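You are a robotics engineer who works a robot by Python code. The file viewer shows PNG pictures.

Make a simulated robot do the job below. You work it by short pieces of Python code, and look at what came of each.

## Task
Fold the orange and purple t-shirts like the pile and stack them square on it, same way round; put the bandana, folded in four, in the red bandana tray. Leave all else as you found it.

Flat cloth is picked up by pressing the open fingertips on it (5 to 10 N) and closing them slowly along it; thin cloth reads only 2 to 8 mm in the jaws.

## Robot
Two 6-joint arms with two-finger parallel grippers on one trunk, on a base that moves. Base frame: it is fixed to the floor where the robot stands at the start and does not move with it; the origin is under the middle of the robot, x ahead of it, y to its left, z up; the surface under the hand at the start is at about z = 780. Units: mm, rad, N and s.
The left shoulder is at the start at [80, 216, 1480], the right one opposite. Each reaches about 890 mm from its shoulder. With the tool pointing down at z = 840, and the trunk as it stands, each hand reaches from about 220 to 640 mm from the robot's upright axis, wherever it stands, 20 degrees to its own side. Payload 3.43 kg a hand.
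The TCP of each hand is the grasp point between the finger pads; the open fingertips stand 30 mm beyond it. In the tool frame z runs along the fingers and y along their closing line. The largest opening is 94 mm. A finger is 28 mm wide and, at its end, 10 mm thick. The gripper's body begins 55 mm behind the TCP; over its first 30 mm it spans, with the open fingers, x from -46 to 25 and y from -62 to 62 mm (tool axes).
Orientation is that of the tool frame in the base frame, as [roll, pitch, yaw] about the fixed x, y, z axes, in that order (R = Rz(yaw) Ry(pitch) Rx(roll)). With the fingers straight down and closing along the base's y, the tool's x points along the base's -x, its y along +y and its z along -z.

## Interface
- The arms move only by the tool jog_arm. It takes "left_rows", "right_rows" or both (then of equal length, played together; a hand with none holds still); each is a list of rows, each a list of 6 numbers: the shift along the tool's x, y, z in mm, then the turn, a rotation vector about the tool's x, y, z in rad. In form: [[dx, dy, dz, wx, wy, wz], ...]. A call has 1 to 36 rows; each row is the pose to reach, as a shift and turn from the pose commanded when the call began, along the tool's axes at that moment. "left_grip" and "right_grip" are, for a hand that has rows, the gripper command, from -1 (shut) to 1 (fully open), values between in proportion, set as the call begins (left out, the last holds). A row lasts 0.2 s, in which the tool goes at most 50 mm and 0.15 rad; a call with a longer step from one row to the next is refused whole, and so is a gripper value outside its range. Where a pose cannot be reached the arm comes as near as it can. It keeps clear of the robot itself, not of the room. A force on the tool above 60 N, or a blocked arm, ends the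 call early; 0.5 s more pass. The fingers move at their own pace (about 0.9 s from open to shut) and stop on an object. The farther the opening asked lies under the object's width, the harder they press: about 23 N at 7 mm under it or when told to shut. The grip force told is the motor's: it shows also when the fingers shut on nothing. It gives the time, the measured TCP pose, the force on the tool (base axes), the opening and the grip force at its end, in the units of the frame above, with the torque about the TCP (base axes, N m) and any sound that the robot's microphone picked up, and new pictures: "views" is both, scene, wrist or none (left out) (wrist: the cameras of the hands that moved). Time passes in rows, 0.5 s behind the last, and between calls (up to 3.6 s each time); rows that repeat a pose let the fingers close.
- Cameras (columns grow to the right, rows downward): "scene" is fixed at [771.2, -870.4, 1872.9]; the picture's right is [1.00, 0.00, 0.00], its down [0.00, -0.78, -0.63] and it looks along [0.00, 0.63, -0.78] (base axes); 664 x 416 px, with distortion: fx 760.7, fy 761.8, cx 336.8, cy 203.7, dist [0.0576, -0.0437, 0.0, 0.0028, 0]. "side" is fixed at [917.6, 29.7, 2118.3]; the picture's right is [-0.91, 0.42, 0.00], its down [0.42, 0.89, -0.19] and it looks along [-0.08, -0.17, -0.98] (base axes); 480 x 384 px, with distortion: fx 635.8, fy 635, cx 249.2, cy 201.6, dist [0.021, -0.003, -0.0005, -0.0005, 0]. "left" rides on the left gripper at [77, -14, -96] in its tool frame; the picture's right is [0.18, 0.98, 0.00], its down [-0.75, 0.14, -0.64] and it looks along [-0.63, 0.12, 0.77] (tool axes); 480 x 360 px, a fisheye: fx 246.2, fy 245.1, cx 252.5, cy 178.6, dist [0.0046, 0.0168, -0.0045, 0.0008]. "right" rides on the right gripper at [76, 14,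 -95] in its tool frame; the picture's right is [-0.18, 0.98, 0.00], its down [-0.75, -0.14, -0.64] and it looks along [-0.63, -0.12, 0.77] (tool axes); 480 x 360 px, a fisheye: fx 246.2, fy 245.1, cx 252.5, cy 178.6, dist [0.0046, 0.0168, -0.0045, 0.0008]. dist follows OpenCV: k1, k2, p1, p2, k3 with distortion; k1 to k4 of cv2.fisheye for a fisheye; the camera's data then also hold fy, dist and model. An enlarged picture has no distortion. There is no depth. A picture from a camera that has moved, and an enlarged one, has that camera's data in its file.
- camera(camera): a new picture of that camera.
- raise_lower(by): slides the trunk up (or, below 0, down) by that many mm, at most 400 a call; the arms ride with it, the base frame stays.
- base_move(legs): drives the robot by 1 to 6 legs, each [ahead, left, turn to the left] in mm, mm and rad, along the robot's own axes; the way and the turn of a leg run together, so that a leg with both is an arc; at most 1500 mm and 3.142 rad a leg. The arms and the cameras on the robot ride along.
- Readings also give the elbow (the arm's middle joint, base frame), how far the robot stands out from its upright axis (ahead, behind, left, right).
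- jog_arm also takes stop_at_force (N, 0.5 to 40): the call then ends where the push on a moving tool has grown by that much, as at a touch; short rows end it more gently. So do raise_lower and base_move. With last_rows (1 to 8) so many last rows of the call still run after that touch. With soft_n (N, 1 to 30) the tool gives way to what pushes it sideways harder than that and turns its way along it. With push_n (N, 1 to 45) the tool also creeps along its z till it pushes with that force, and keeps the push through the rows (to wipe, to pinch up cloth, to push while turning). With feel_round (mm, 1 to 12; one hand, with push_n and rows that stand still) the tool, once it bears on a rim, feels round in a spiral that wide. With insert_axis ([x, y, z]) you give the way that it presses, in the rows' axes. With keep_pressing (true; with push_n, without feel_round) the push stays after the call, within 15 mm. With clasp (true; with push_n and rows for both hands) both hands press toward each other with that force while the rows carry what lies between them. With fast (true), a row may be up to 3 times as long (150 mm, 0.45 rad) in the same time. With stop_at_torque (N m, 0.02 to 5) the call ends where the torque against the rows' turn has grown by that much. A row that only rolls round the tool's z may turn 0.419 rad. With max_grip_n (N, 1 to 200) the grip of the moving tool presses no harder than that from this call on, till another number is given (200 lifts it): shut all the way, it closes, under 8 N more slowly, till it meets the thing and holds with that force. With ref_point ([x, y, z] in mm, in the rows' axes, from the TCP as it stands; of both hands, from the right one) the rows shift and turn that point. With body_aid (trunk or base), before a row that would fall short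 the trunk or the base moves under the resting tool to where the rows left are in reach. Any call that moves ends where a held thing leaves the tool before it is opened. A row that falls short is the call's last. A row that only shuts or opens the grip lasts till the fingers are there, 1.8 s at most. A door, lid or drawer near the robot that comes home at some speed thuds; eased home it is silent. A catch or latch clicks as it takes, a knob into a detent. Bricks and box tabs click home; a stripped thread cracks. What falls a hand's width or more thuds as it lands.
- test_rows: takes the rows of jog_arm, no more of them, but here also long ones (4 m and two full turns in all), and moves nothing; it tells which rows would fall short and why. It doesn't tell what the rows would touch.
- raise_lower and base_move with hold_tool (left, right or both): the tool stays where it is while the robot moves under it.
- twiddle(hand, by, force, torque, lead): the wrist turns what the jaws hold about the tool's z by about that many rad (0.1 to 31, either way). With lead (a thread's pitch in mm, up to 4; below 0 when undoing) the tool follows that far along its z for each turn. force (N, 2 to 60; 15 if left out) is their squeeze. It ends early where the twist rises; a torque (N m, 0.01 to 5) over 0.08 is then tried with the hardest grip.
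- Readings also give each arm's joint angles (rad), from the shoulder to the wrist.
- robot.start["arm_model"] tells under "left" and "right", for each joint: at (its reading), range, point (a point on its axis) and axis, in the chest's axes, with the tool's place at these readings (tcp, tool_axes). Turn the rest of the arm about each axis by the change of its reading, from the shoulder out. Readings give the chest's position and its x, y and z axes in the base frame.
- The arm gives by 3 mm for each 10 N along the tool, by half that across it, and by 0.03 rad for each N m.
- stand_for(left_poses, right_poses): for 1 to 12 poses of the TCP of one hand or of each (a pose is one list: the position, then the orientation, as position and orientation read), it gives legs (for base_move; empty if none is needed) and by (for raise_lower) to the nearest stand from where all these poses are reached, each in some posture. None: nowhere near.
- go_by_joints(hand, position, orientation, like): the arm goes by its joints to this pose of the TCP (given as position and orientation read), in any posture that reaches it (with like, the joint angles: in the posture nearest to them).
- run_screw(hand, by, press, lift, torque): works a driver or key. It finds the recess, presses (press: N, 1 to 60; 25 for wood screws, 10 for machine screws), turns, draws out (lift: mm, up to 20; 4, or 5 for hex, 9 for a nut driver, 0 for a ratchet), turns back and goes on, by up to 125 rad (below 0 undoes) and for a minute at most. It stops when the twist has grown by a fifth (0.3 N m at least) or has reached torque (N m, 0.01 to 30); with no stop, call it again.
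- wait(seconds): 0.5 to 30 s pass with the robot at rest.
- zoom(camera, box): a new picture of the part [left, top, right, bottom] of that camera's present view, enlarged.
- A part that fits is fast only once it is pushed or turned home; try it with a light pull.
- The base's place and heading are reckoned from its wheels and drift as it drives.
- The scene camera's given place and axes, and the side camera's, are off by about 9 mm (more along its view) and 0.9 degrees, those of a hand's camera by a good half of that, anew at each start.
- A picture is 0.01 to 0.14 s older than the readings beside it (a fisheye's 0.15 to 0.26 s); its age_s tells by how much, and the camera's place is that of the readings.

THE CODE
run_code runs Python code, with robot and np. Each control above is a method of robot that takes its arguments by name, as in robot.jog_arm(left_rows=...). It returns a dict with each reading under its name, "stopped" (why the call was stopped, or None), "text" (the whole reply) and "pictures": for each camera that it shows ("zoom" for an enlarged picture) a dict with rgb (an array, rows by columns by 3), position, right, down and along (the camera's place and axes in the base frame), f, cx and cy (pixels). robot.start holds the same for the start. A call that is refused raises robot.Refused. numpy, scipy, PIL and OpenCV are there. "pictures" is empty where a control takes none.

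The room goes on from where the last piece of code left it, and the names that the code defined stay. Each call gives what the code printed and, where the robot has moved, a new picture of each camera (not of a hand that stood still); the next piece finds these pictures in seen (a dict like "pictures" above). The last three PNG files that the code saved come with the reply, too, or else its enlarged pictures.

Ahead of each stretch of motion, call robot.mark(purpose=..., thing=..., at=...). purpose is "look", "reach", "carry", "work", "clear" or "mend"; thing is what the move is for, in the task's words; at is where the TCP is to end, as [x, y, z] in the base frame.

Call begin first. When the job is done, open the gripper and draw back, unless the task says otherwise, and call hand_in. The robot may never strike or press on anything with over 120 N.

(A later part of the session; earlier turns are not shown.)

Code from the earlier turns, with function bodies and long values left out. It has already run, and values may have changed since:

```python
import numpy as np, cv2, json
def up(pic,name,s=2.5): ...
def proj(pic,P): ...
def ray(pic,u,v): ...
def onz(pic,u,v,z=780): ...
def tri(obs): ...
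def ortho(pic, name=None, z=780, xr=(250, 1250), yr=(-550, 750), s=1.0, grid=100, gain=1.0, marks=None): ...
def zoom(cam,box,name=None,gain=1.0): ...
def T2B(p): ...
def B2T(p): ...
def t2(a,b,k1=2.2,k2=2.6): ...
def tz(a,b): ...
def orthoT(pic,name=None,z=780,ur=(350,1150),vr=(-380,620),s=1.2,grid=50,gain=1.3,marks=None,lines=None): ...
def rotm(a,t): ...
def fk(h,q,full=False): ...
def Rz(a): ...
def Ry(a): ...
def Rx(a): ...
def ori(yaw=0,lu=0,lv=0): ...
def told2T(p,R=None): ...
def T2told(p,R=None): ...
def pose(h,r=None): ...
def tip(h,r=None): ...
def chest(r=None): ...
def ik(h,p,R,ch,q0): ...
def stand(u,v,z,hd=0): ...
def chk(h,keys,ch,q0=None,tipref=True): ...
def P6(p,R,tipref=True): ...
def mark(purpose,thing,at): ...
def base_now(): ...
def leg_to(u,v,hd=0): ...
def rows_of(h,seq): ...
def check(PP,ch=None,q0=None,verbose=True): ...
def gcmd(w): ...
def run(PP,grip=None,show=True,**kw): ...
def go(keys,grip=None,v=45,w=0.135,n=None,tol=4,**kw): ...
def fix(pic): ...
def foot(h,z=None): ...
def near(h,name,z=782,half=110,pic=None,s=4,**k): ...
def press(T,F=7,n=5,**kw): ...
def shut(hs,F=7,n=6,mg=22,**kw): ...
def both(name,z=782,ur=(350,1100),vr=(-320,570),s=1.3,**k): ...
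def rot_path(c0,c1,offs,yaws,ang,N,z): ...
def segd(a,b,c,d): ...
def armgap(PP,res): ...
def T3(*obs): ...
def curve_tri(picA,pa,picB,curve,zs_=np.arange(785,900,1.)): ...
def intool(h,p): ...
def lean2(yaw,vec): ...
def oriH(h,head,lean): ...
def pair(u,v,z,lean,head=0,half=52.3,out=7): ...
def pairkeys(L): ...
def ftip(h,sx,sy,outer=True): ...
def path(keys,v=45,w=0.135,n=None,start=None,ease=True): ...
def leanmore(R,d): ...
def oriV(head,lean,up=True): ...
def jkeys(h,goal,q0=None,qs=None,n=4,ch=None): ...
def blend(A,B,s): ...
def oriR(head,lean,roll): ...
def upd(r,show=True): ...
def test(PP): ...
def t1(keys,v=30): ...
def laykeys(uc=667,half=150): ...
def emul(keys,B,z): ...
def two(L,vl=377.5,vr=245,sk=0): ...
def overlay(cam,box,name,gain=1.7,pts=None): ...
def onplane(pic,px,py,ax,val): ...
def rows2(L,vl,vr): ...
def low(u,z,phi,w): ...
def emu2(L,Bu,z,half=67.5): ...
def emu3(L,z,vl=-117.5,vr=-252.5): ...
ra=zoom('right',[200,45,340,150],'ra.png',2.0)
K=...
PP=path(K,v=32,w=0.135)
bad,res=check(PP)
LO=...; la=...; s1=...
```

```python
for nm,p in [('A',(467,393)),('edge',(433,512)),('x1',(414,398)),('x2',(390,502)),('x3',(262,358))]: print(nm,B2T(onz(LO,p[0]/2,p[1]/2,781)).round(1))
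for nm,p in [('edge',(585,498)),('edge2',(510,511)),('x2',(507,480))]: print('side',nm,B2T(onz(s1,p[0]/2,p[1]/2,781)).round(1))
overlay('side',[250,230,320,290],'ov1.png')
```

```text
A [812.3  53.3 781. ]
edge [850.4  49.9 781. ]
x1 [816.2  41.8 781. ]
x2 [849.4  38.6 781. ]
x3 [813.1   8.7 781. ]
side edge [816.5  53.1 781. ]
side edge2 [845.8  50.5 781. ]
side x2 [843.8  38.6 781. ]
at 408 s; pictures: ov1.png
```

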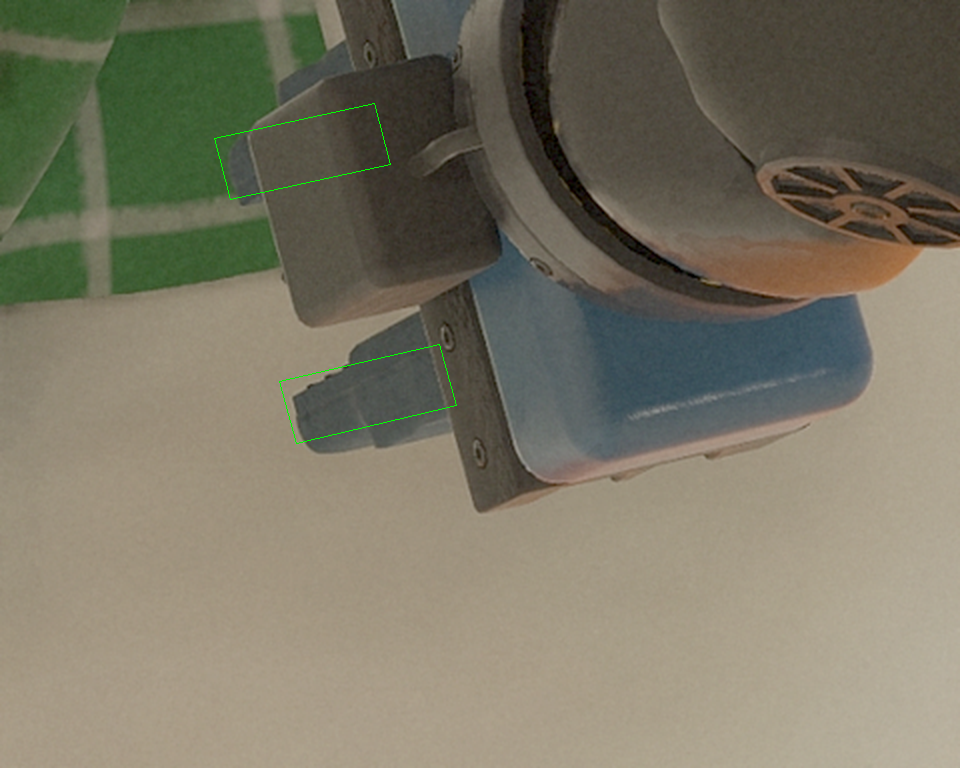

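```python
K={'left':[([828,44,806],oriR(-4,15,0)),([832.5,42,790],oriR(-5,14,0))]}
PP=path(K,v=[18,12]); check(PP)
print(emul({'left':[([835,42,780],oriR(-5,14,0))]},base_now()[:2],chest()[0][2]))
if test(PP):
    mark('reach','bandana',[834,42,784])
    r=run(PP)
    r=press({'left':tip('left')+5*pose('left')[1][:,2]},F=6,n=4)
    la=zoom('left',[160,70,340,230],'la.png',2.0)
```

```text
left rows 5 max err 0.0 at 0 elbow zmin 1099 qmin [-0.52  0.5   0.6  -0.15 -1.28  0.48] qmax [-0.51  0.69  1.04 -0.12 -1.07  0.54]
every row is in reach
TEST: every row is in reach
NOTE ["left joints allow a turn about the tool's z of: [3.491, -2.443]", 'stops so far: 1']
t=409.1 stop=None
 left tip [832.2  42.  789.5] z-axis [ 0.24 -0.02 -0.97] y-axis [ 0.09  1.   -0.  ] F [-1.1 -1.4  1.6] w 29.9 gf 0.1
 right tip [ 772.8 -104.4  934.9] z-axis [ 0.21  0.01 -0.98] y-axis [-0.    1.    0.01] F [0.3 1.4 1.3] w 2.2 gf 23.4
NOTE ["left joints allow a turn about the tool's z of: [3.491, -2.443]", 'stops so far: 1']
t=410.2 stop=None
 left tip [833.7  42.2 784.9] z-axis [ 0.24 -0.02 -0.97] y-axis [ 0.09  1.   -0.  ] F [-0.5 -1.2  4.7] w 29.5 gf 0.1
 right tip [ 772.3 -104.1  935.5] z-axis [ 0.21  0.01 -0.98] y-axis [-0.    1.    0.01] F [0.9 0.6 2. ] w 2.2 gf 22.9
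at 410 s; pictures: scene, left, side, la.png
```

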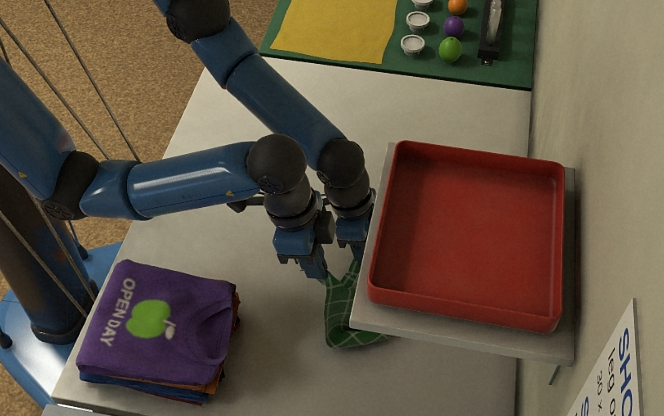

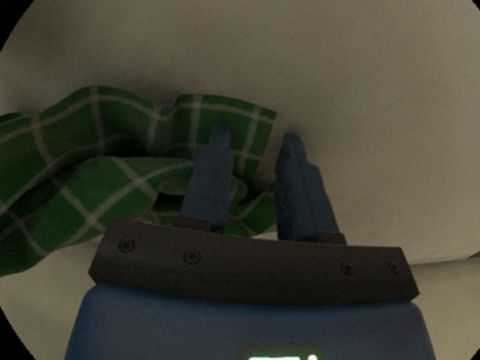

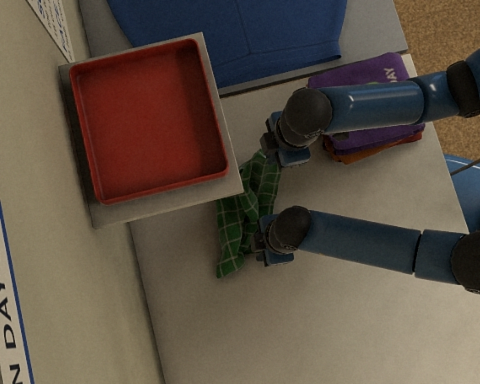

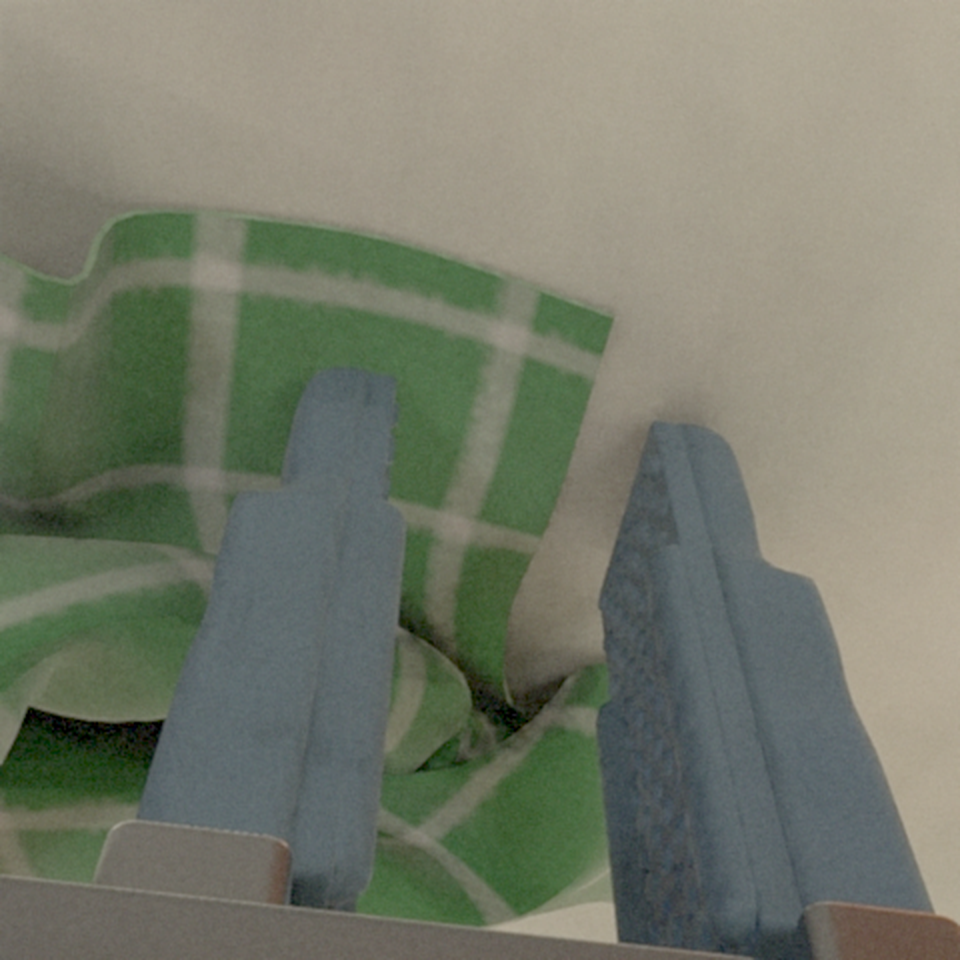

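```python
r=shut(['left'],F=6,n=6)
la=zoom('left',[160,70,340,230],'la.png',2.0)
hd=np.array([np.cos(np.radians(45)),np.sin(np.radians(45)),0]); dd=np.array([hd[1],-hd[0],0]); E=np.array([665,175,0.])
def diag(L,half=104):
    "L: (s along body direction, z, lean of left, lean of right toward the robot[, extra lean about the hold line])"
    K={'left':[],'right':[]}
    for s,z,ll,lr,*x in L:
        x=x[0] if x else 0; hf=half
        K['left'].append((E+s*dd+hf*hd+[0,0,z],ori(-45,-ll-x*0.707,x*0.707+0.25*ll)))
        K['right'].append((E+s*dd-hf*hd+[0,0,z],ori(-45,-lr-x*0.707,x*0.707-0.3*lr)))
    return K
seq=[(-40,1060,28,28),(-30,1020,22,22),(60,960,15,15),(150,900,10,8),(90,870,8,5),(20,790,0,0,12),(-30,830,0,0,15)]
for z in (1440,1470,1500):
    print(z,emul(diag(seq),base_now()[:2],z))
```

```text
NOTE ["left joints allow a turn about the tool's z of: [3.491, -2.443]", 'stops so far: 1']
t=412.2 stop=None
 left tip [834.   41.8 785.1] z-axis [ 0.24 -0.03 -0.97] y-axis [ 0.09  1.   -0.01] F [-1.2 -2.   5.2] w 0.0 gf 18.5
 right tip [ 772.4 -104.3  935.1] z-axis [ 0.21  0.01 -0.98] y-axis [-0.    1.    0.01] F [0.9 0.6 2. ] w 2.2 gf 23.2
1440 every row is in reach
1470 every row is in reach
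1500 every row is in reach
at 412 s; pictures: scene, left, side, la.png
```

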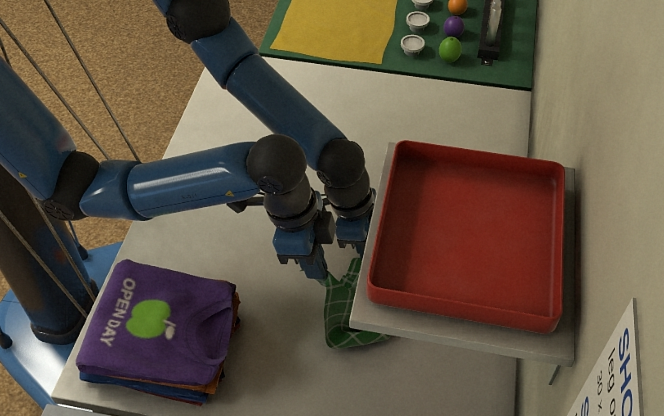

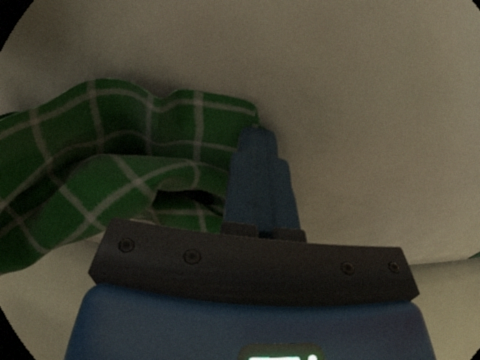

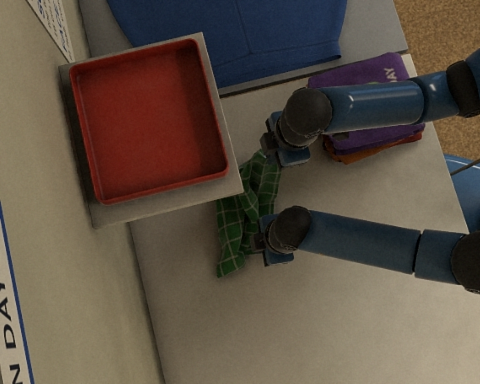

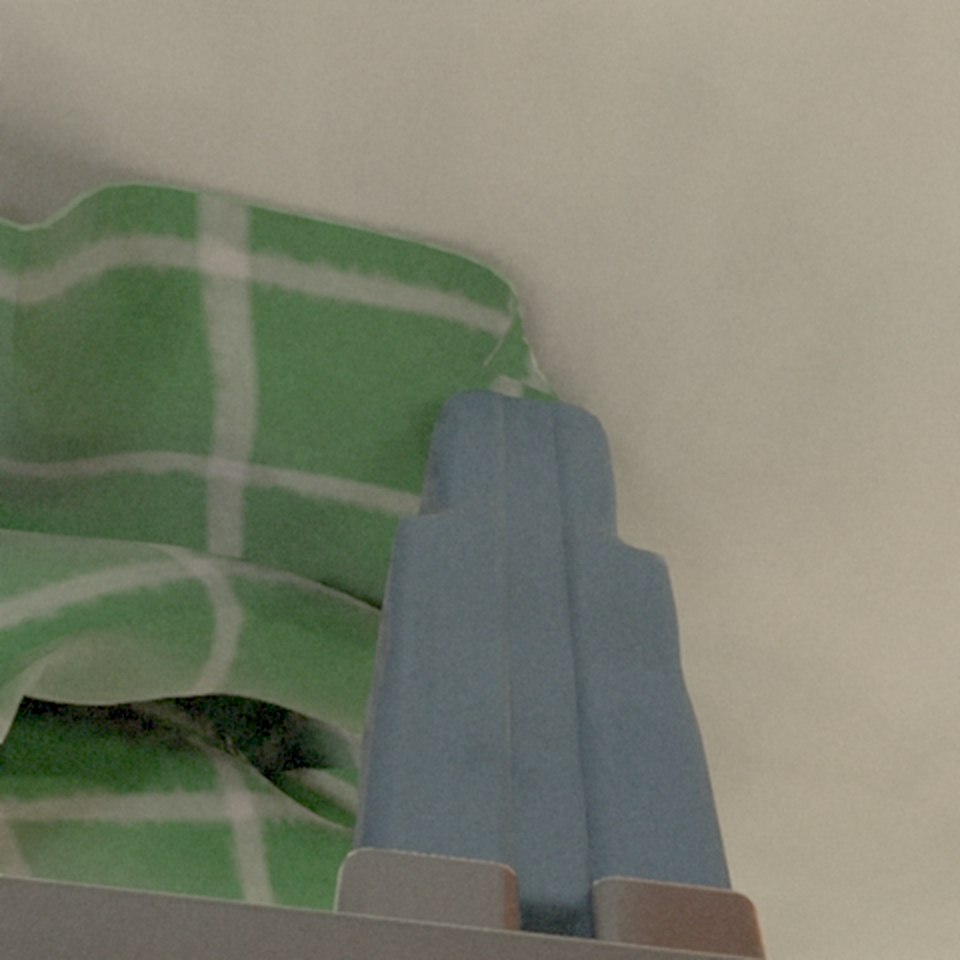

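```python
Kh=diag([(-40,1000,28,28)],half=103)
K={'left':[([824,52,815],oriR(-7,15,0)),([775,150,915],ori(-25,-20,4)),Kh['left'][0]],
   'right':[([762,-92,938],oriR(-3,13,0)),([675,-15,965],ori(-23,-19,-4)),Kh['right'][0]]}
PP=path(K,v=[14,36,36],w=0.12); bad,res=check(PP)
print([round(np.linalg.norm((a[0]+30*a[1][:,2])-(b[0]+30*b[1][:,2]))) for a,b in zip(PP['left'],PP['right'])])
if test(PP) and bad<2:
    mark('work','bandana',[637,203,1060])
    r=run(PP,grip={'left':0},max_grip_n=200)
    r=upd(robot.raise_lower(by=60))
    sc=zoom('scene',[130,20,400,250],'sc.png',1.8); s1=zoom('side',[280,200,480,384],'s1.png',1.8)
```

```text
left rows 13 max err 0.0 at 12 elbow zmin 1037 qmin [-0.51 -0.01  0.65 -0.11 -1.75 -0.68] qmax [-0.05  0.66  2.26  0.09 -1.09  0.47]
right rows 13 max err 0.0 at 12 elbow zmin 1035 qmin [-0.92 -0.14  1.77 -0.29 -1.84  0.02] qmax [-0.03  0.26  2.38 -0.01 -1.8   1.56]
min wrist dist 198, tcp dist 192
[213, 205, 197, 192, 192, 195, 199, 201, 203, 205, 206, 206, 206]
TEST: every row is in reach
NOTE ["left joints allow a turn about the tool's z of: [2.269, -3.665]", "right joints allow a turn about the tool's z of: [1.396, -4.538]", 'stops so far: 1']
t=415.6 stop=None
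 left tip [709.4 275.5 999.2] z-axis [ 0.47 -0.11 -0.88] y-axis [0.64 0.72 0.25] F [ 0.3 -1.4  1.2] w 0.0 gf 18.0
 right tip [564.1 130.6 999.8] z-axis [ 0.47  0.14 -0.87] y-axis [0.6  0.68 0.43] F [-0.3  1.4  2.4] w 2.2 gf 23.1
NOTE ['stops so far: 1']
t=417.2 stop=None
 left tip [ 709.2  275.4 1058.8] z-axis [ 0.47 -0.11 -0.88] y-axis [0.64 0.72 0.25] F [ 0.7 -0.7 -0.6] w 0.0 gf 18.4
 right tip [ 564.1  130.6 1059.1] z-axis [ 0.47  0.14 -0.87] y-axis [0.6  0.68 0.43] F [-0.5  1.8  1.3] w 2.2 gf 22.9
at 419 s; pictures: scene, right, left, side, sc.png, s1.png
```

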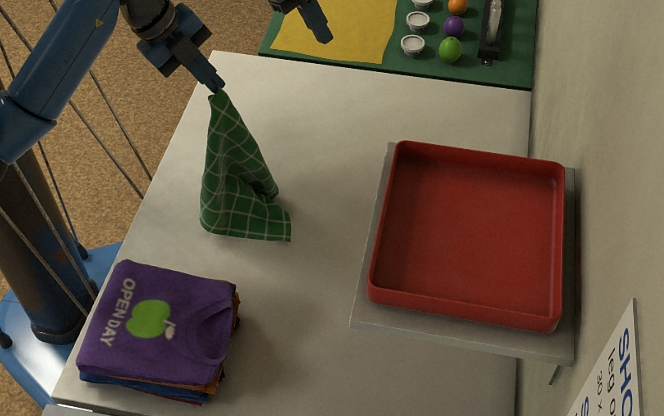

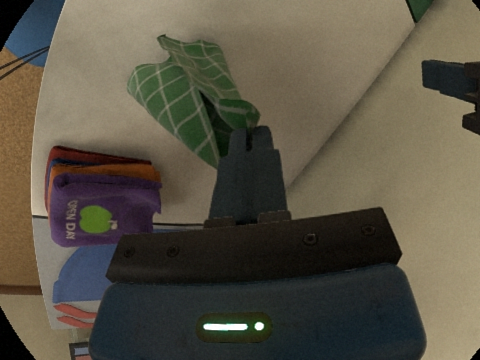

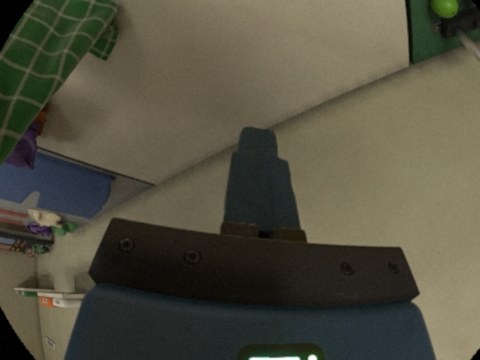

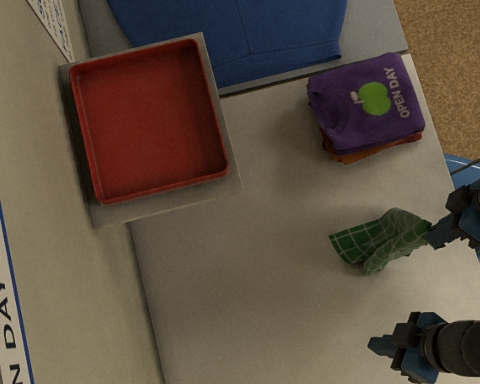

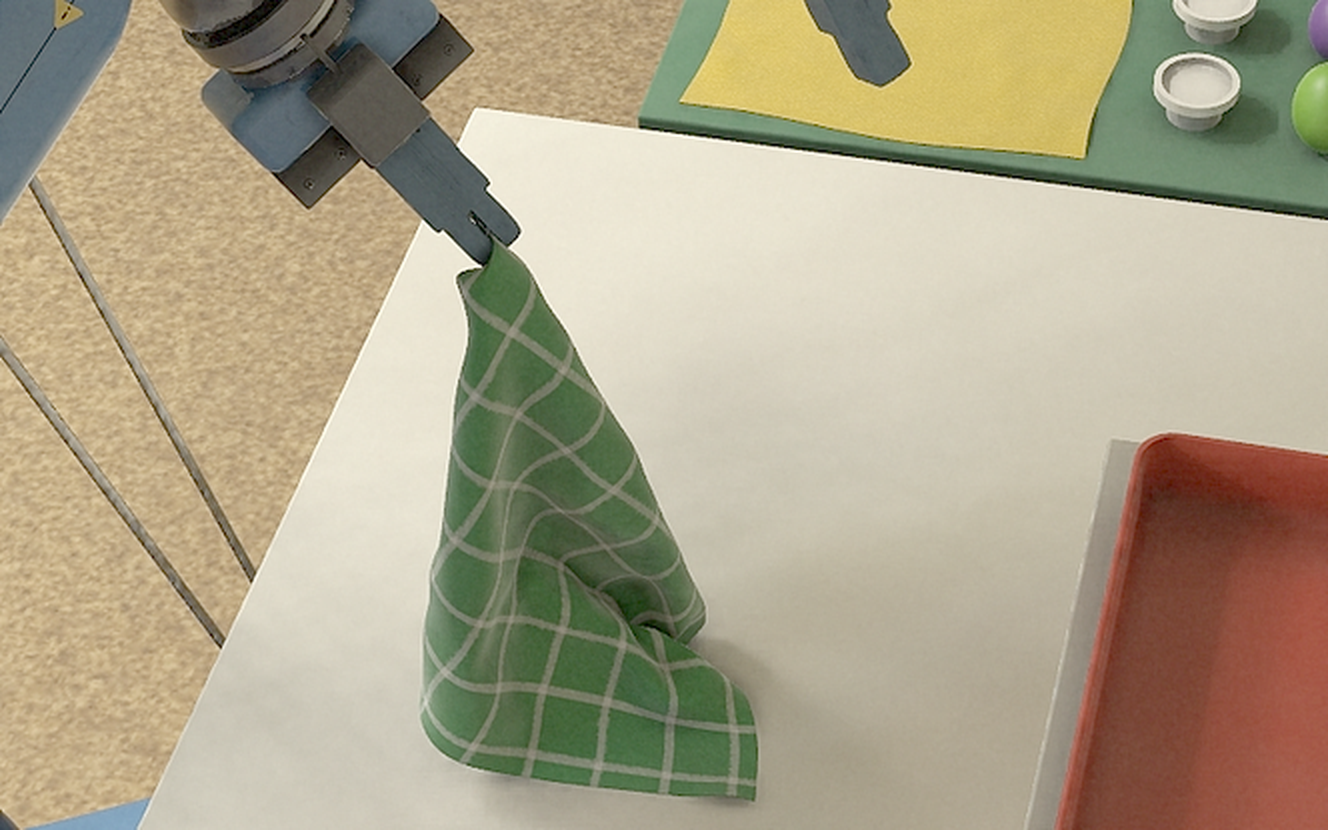

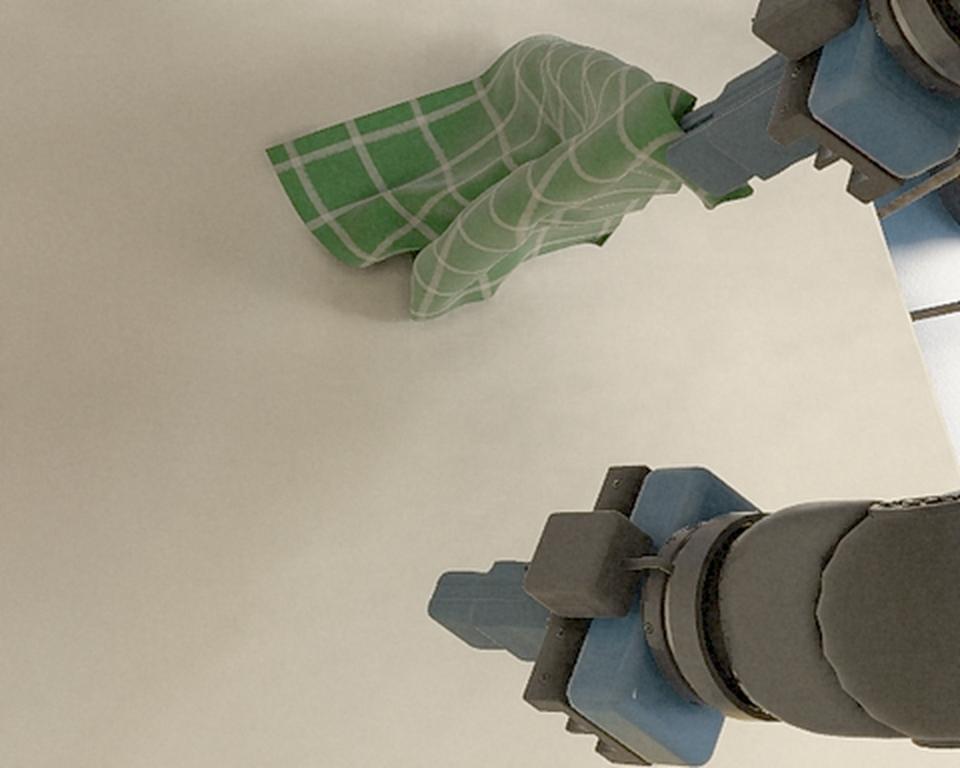

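```python
ra=zoom('right',[115,20,275,170],'ra.png',2.0); RP=fix(ra)
la=zoom('left',[0,0,150,150],'la.png',2.2); LP=fix(la)
s1=zoom('side',[340,200,440,280],'s1.png',2.0)
```

```text
at 419 s; pictures: ra.png, la.png, s1.png
```

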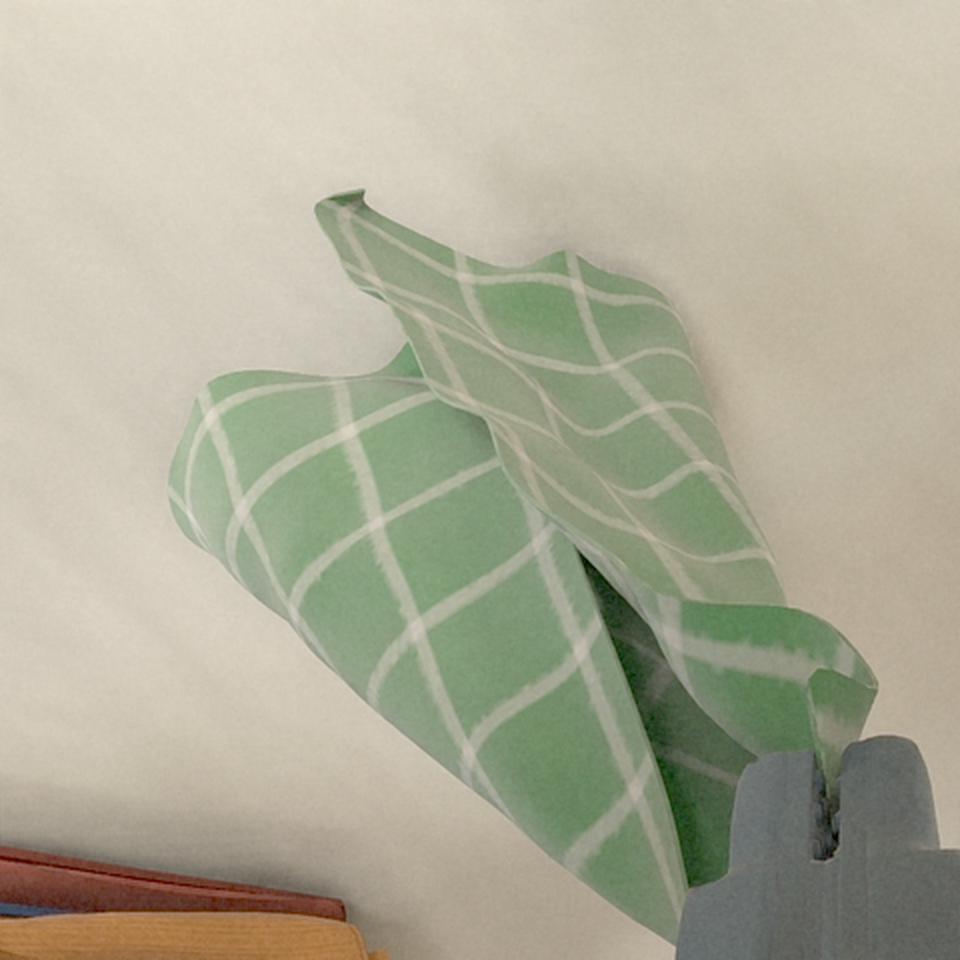

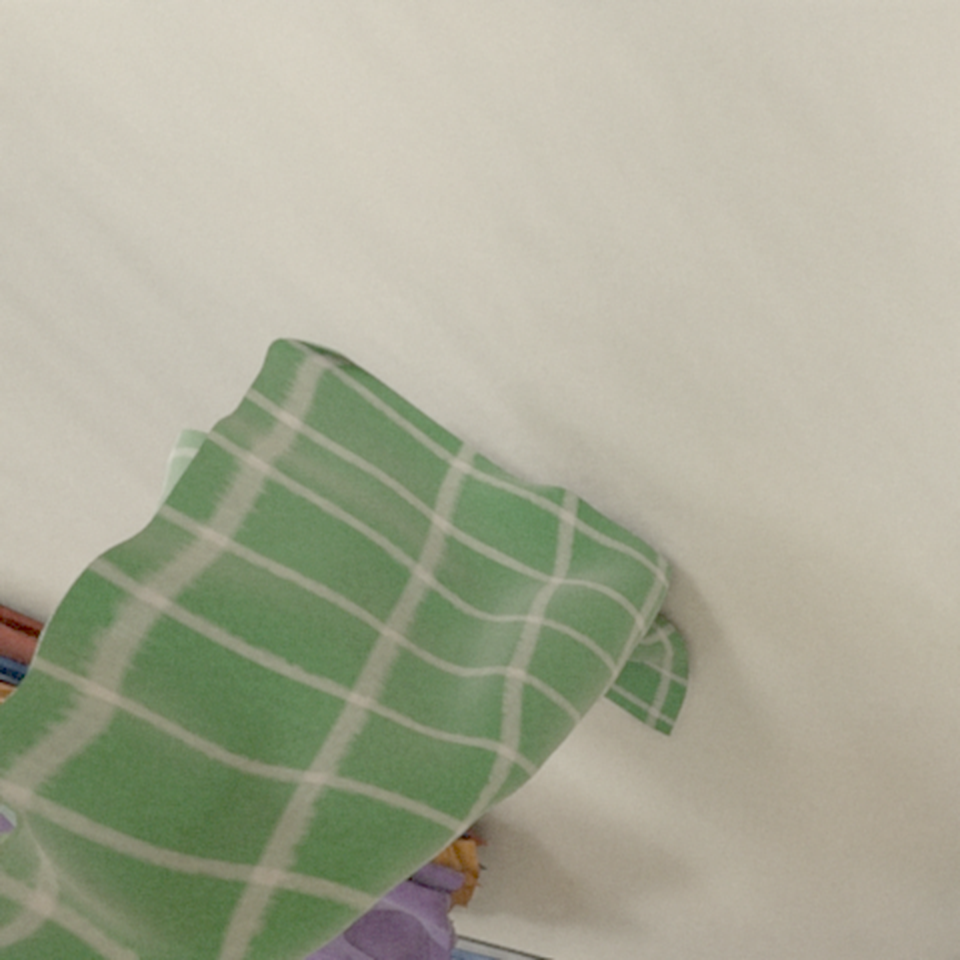

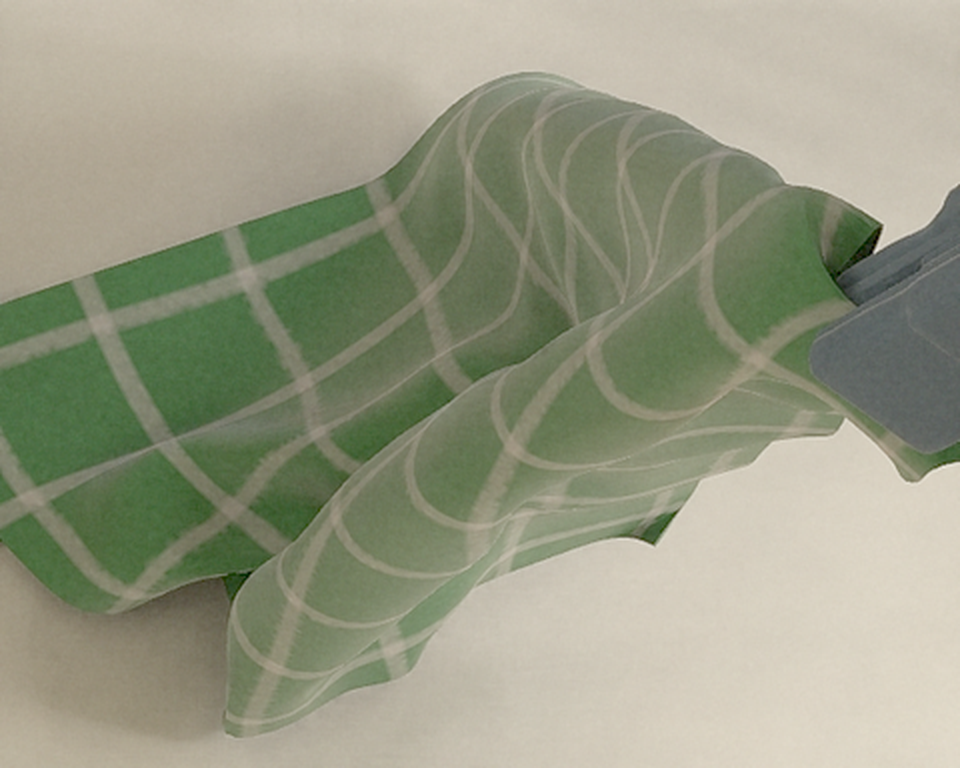

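```python
print('A',T3((RP,362,190),(s1,655,545)),T3((RP,318,207),(LP,280,340)))
print('cell1',T3((RP,465,280),(LP,460,462)),'cell2',T3((RP,578,283),(LP,568,517)))
print('D',B2T(onz(LP,335,367,781)).round(), B2T(onz(sc,755/2,800/2,781)).round())
print('edge pts',T3((RP,548,522),(LP,105,690)),T3((RP,365,280),(LP,290,420)))
```

```text
A (array([550., 141., 831.]), array([1.1, 1.1])) (array([543., 133., 827.]), array([1.8, 1.8]))
cell1 (array([581., 134., 817.]), array([2.1, 2.1])) cell2 (array([610., 147., 816.]), array([0.9, 0.9]))
D [693.  48. 781.] [690.  53. 781.]
edge pts (array([553., 127., 981.]), array([2.3, 2.3])) (array([550., 127., 852.]), array([1.1, 1.1]))
at 419 s; pictures: none, as the robot has not moved
```

```python
K={'right':[([572,126,1016],ori(-45,-24,-8)),([584,70,975],ori(-42,-19,-9)),([598,-22,925],ori(-38,-14,-10))],
   'left':[([690,268,1020],ori(-38,-24,6)),([635,240,940],ori(-18,-13,3)),([570,175,850],ori(0,-2,0))]}
PP=path(K,v=[16,26,26],w=0.12); bad,res=check(PP)
if test(PP) and bad<2:
    mark('mend','bandana',[570,175,850])
    r=run(PP,grip={'left':27})
    la=zoom('left',[40,0,340,230],'la.png',2.0); LQ=fix(la); sc=zoom('scene',[170,130,340,290],'sc.png',1.8); ra=zoom('right',[230,0,430,170],'ra.png',2.0)
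```

```text
right rows 13 max err 0.0 at 11 elbow zmin 1095 qmin [-0.9  -0.27  2.11 -0.28 -1.79  0.86] qmax [-0.19 -0.13  2.35  0.13 -1.57  1.56]
left rows 13 max err 0.0 at 11 elbow zmin 1095 qmin [-0.5  -0.17  1.8  -0.02 -1.73 -0.67] qmax [-0.06 -0.03  2.25  0.08 -1.62  0.51]
min wrist dist 225, tcp dist 182
TEST: every row is in reach
NOTE ["left joints allow a turn about the tool's z of: [3.491, -2.443]", "right joints allow a turn about the tool's z of: [2.094, -3.84]", 'stops so far: 1']
t=422.1 stop=None
 left tip [568.8 175.5 850.3] z-axis [ 0.03  0.   -1.  ] y-axis [0. 1. 0.] F [ 1.2 -0.4  0.7] w 27.0 gf 0.0
 right tip [597.8 -22.3 925.5] z-axis [ 0.24  0.17 -0.95] y-axis [0.59 0.76 0.28] F [ 0.8 -0.4  0.9] w 2.2 gf 23.2
at 425 s; pictures: scene, right, left, side, la.png, sc.png, ra.png
```

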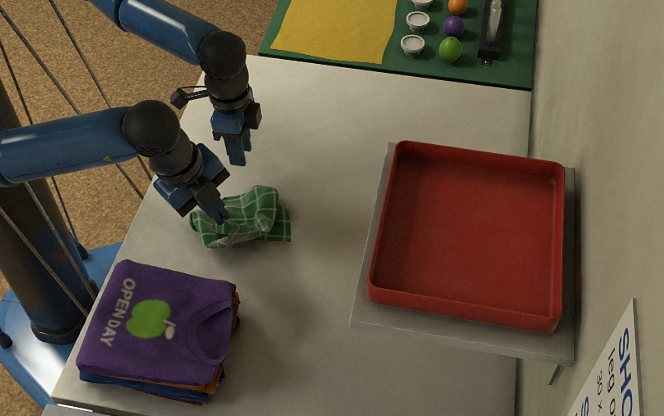

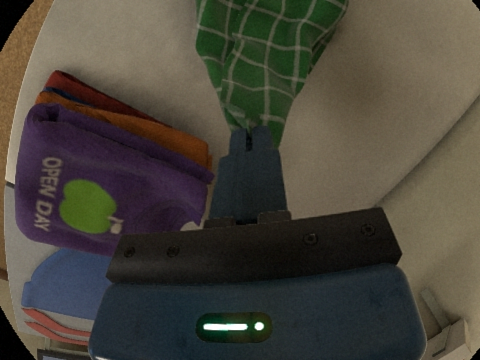

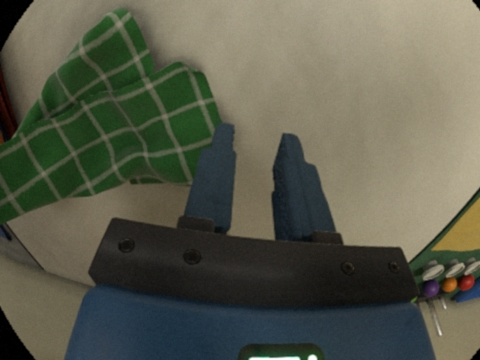

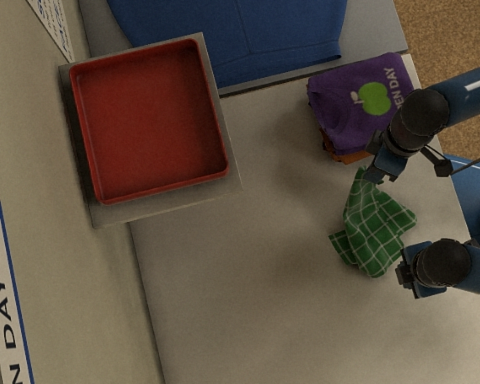

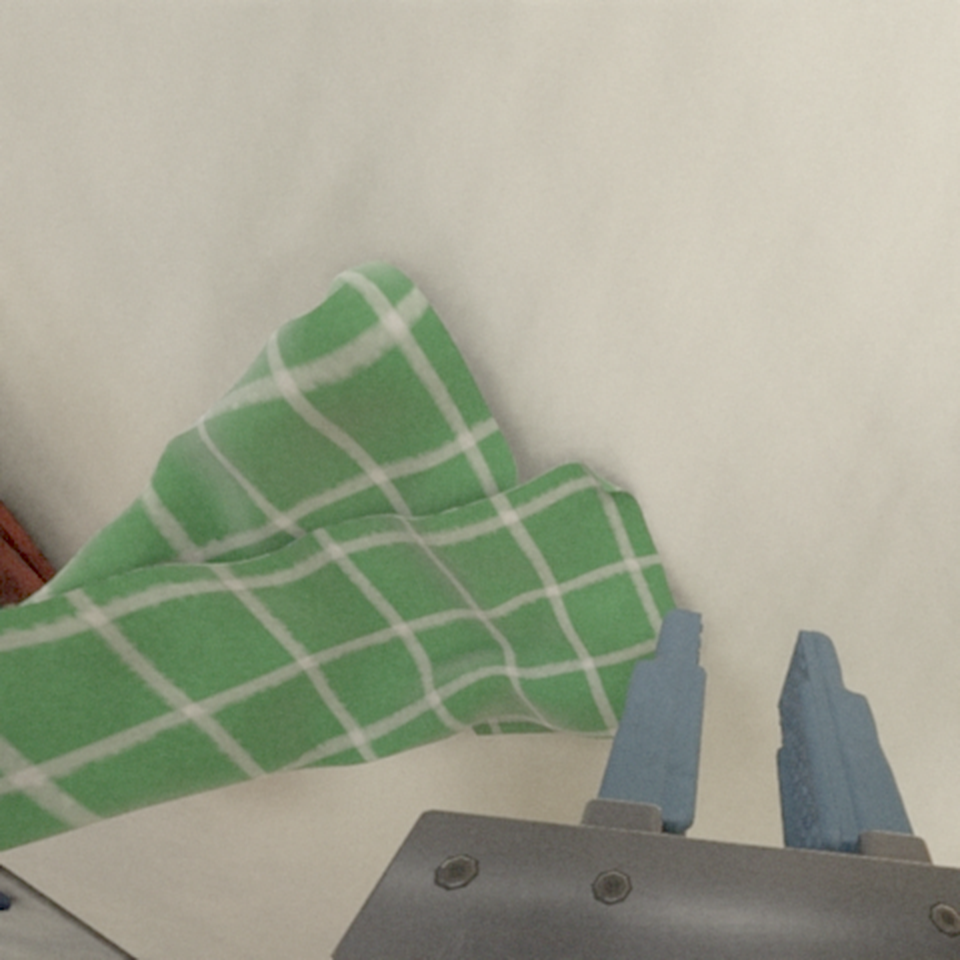

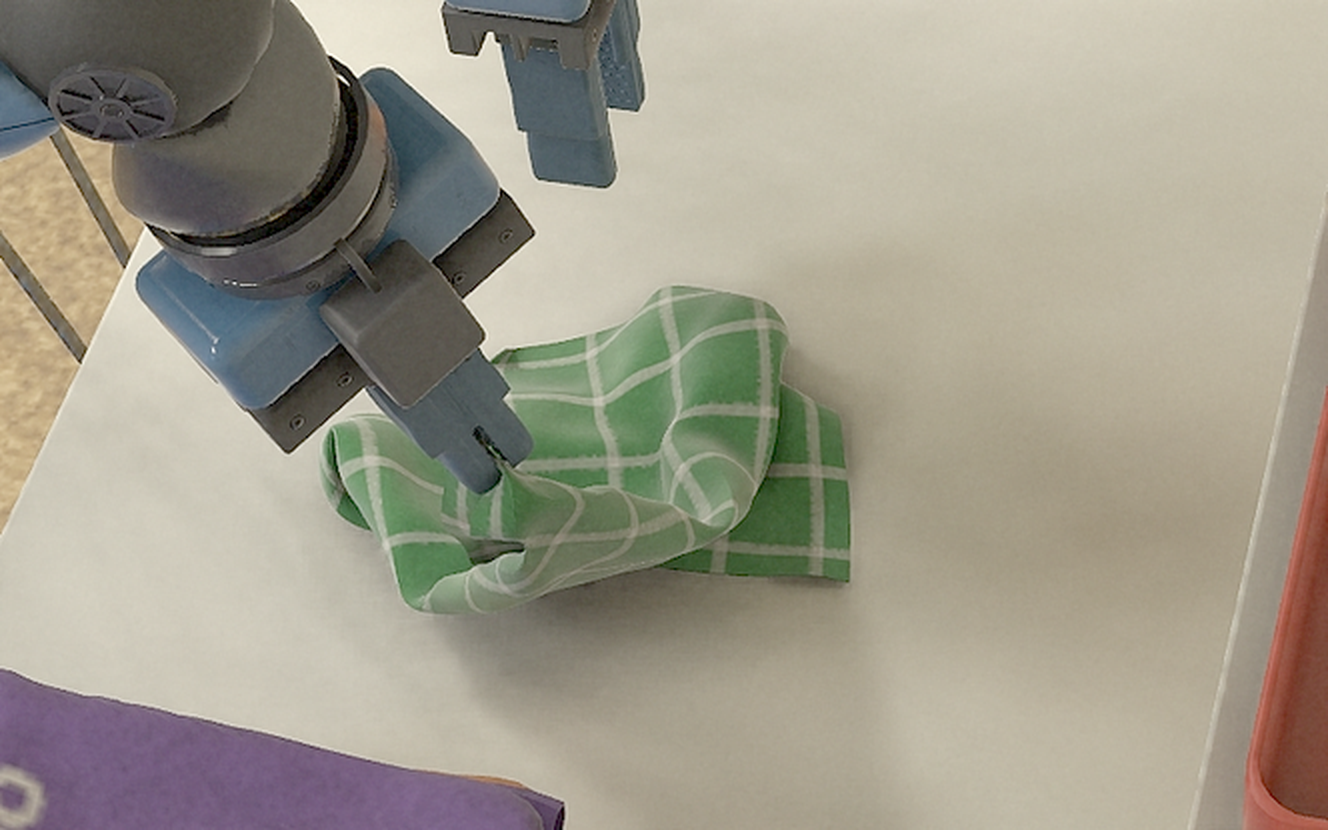

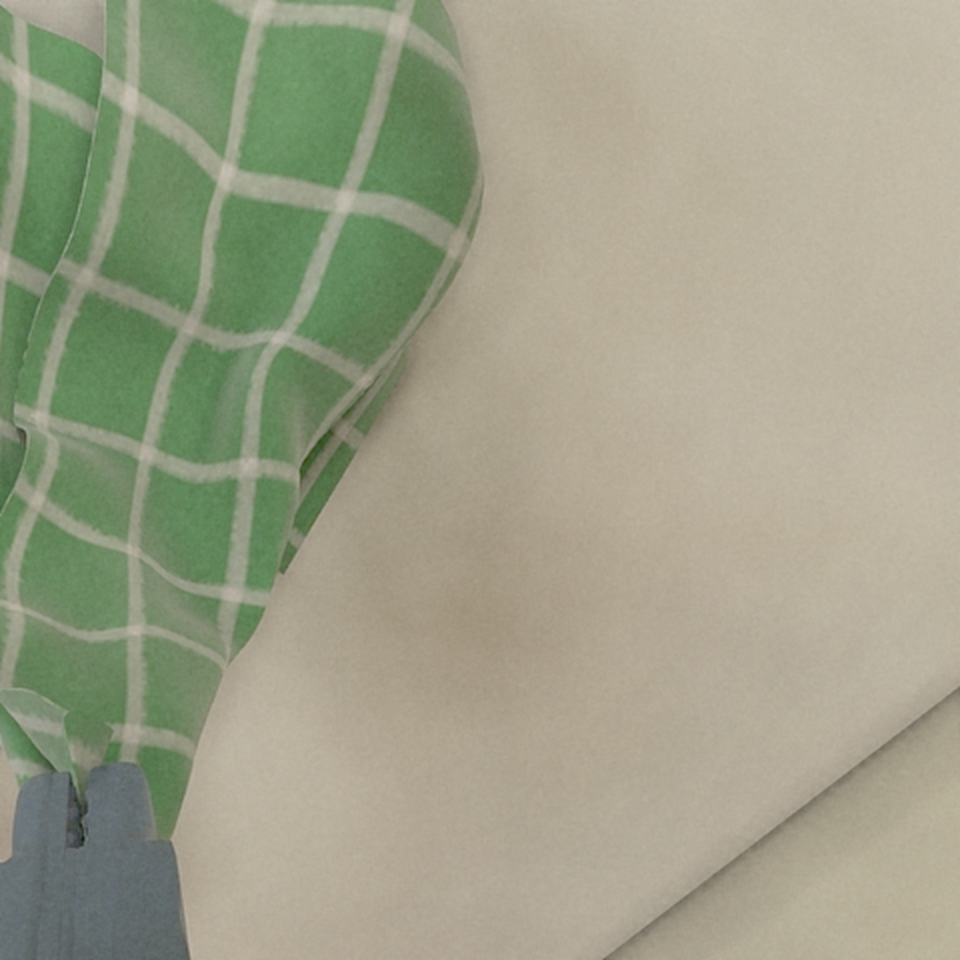

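```python
la=zoom('left',[140,40,250,150],'la.png',2.2); LR=fix(la)
s1=zoom('side',[350,205,430,285],None); 
orthoT(s1,'o1.png',z=783,ur=(490,650),vr=(40,200),s=5.5,grid=10,gain=2)
orthoT(LR,'o2.png',z=783,ur=(490,650),vr=(40,200),s=5.5,grid=10,gain=2)
```

```text
at 427 s; pictures: la.png, o1.png, o2.png
```

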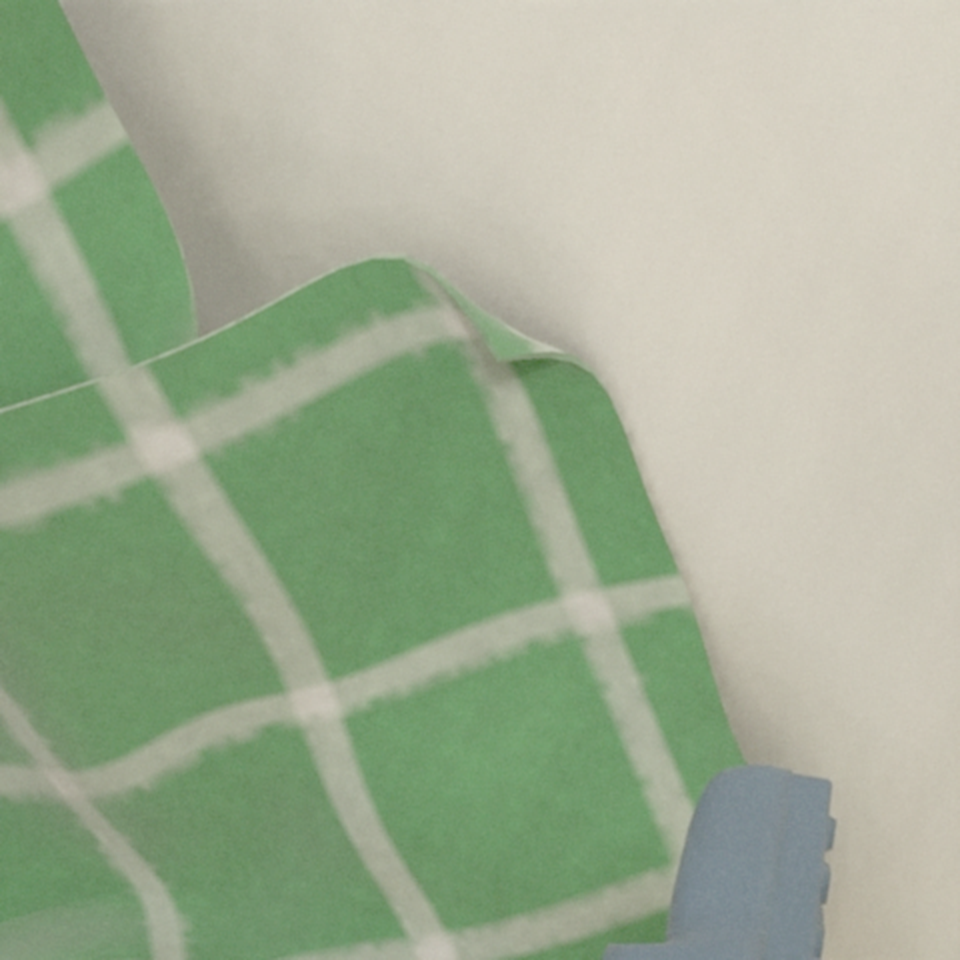

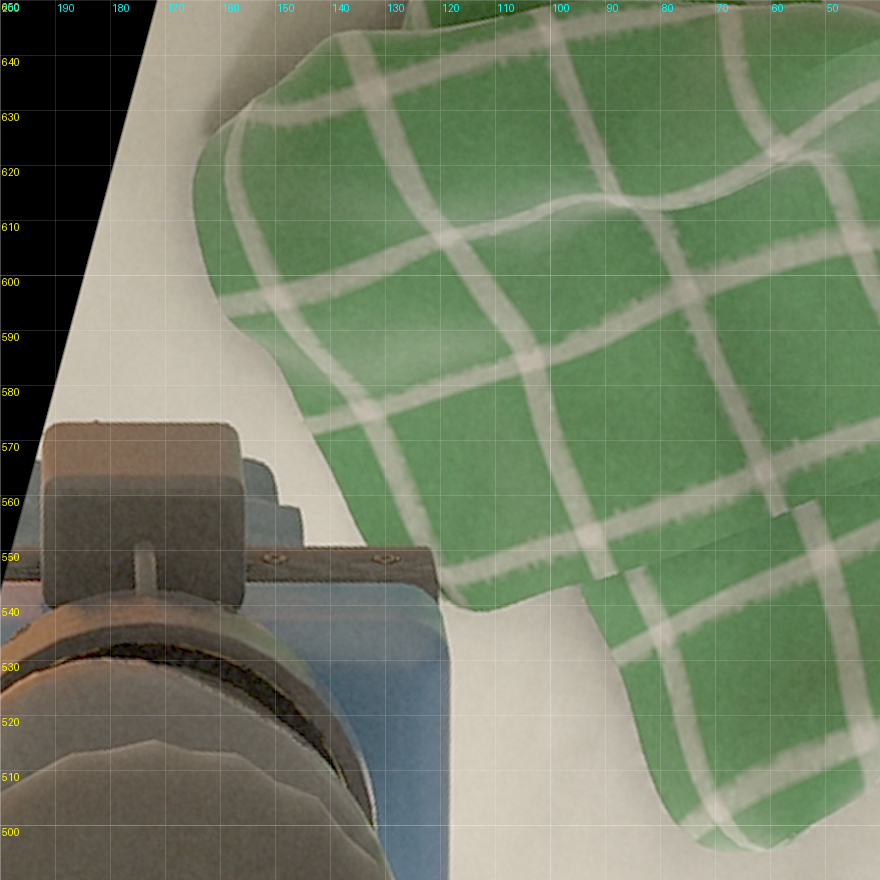

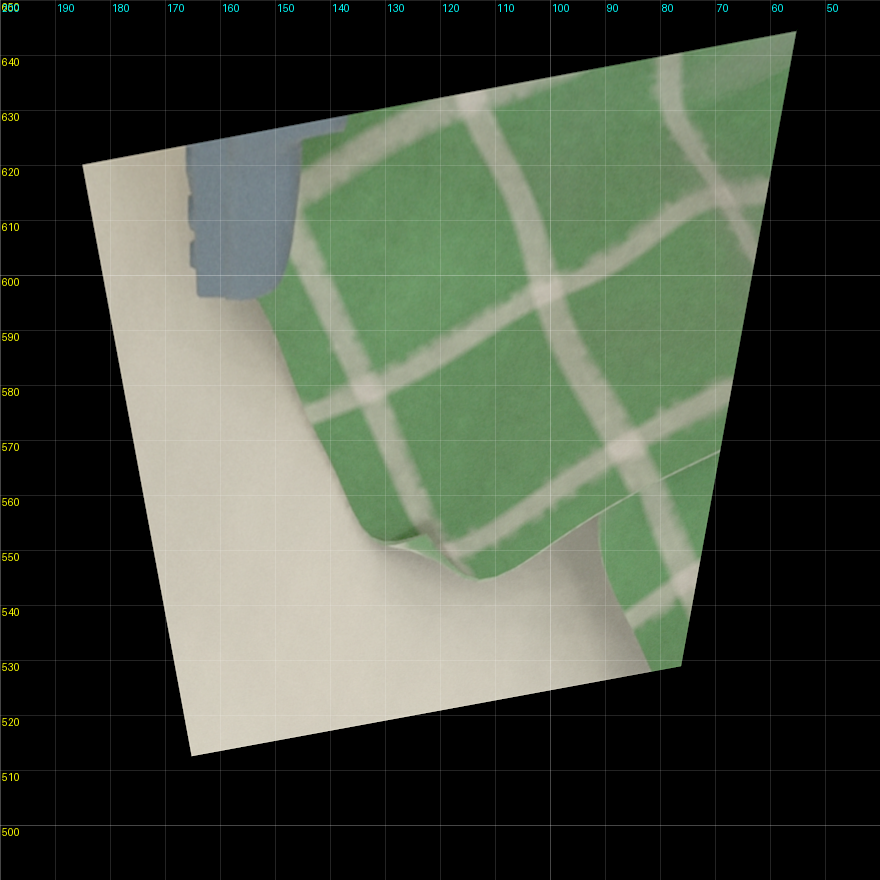

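```python
print('x',T3((LR,315,700),(s1,)+tuple(proj(s1,T2B(np.array([585,103,783.])))*2)))
K={'left':[([573,132,822],ori(20,0,0)),([573,122.5,789],ori(25,0,0))]}
PP=path(K,v=[22,14]); check(PP)
if test(PP):
    mark('mend','bandana',[573,122,781])
    r=run(PP)
    r=press({'left':tip('left')+6*pose('left')[1][:,2]},F=7,n=4)
    la=zoom('left',[160,70,340,230],'la.png',2.0)
```

```text
x (array([589., 105., 797.]), array([0.6, 0.6]))
left rows 6 max err 0.0 at 2 elbow zmin 1095 qmin [-0.62 -0.13  1.48 -0.01 -1.62  0.61] qmax [-0.52 -0.02  1.77  0.   -1.46  1.06]
TEST: every row is in reach
NOTE ["left joints allow a turn about the tool's z of: [4.014, -1.92]", 'stops so far: 1']
t=429.0 stop=None
 left tip [574.  122.8 789.7] z-axis [-0.  0. -1.] y-axis [-0.42  0.91  0.  ] F [0.2 0.2 3.4] w 27.0 gf 0.0
 right tip [598.  -22.  925.7] z-axis [ 0.24  0.17 -0.95] y-axis [0.59 0.76 0.28] F [ 0.9 -0.9  1.4] w 2.2 gf 22.9
NOTE ["left joints allow a turn about the tool's z of: [4.014, -1.92]", 'stops so far: 1']
t=430.3 stop=None
 left tip [573.7 123.3 783.7] z-axis [-0.  0. -1.] y-axis [-0.42  0.91  0.  ] F [0.6 0.5 4.1] w 27.0 gf 0.1
 right tip [597.7 -21.9 925.7] z-axis [ 0.24  0.17 -0.95] y-axis [0.59 0.76 0.28] F [ 0.9 -1.   1.3] w 2.2 gf 22.9
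at 431 s; pictures: scene, left, side, la.png
```

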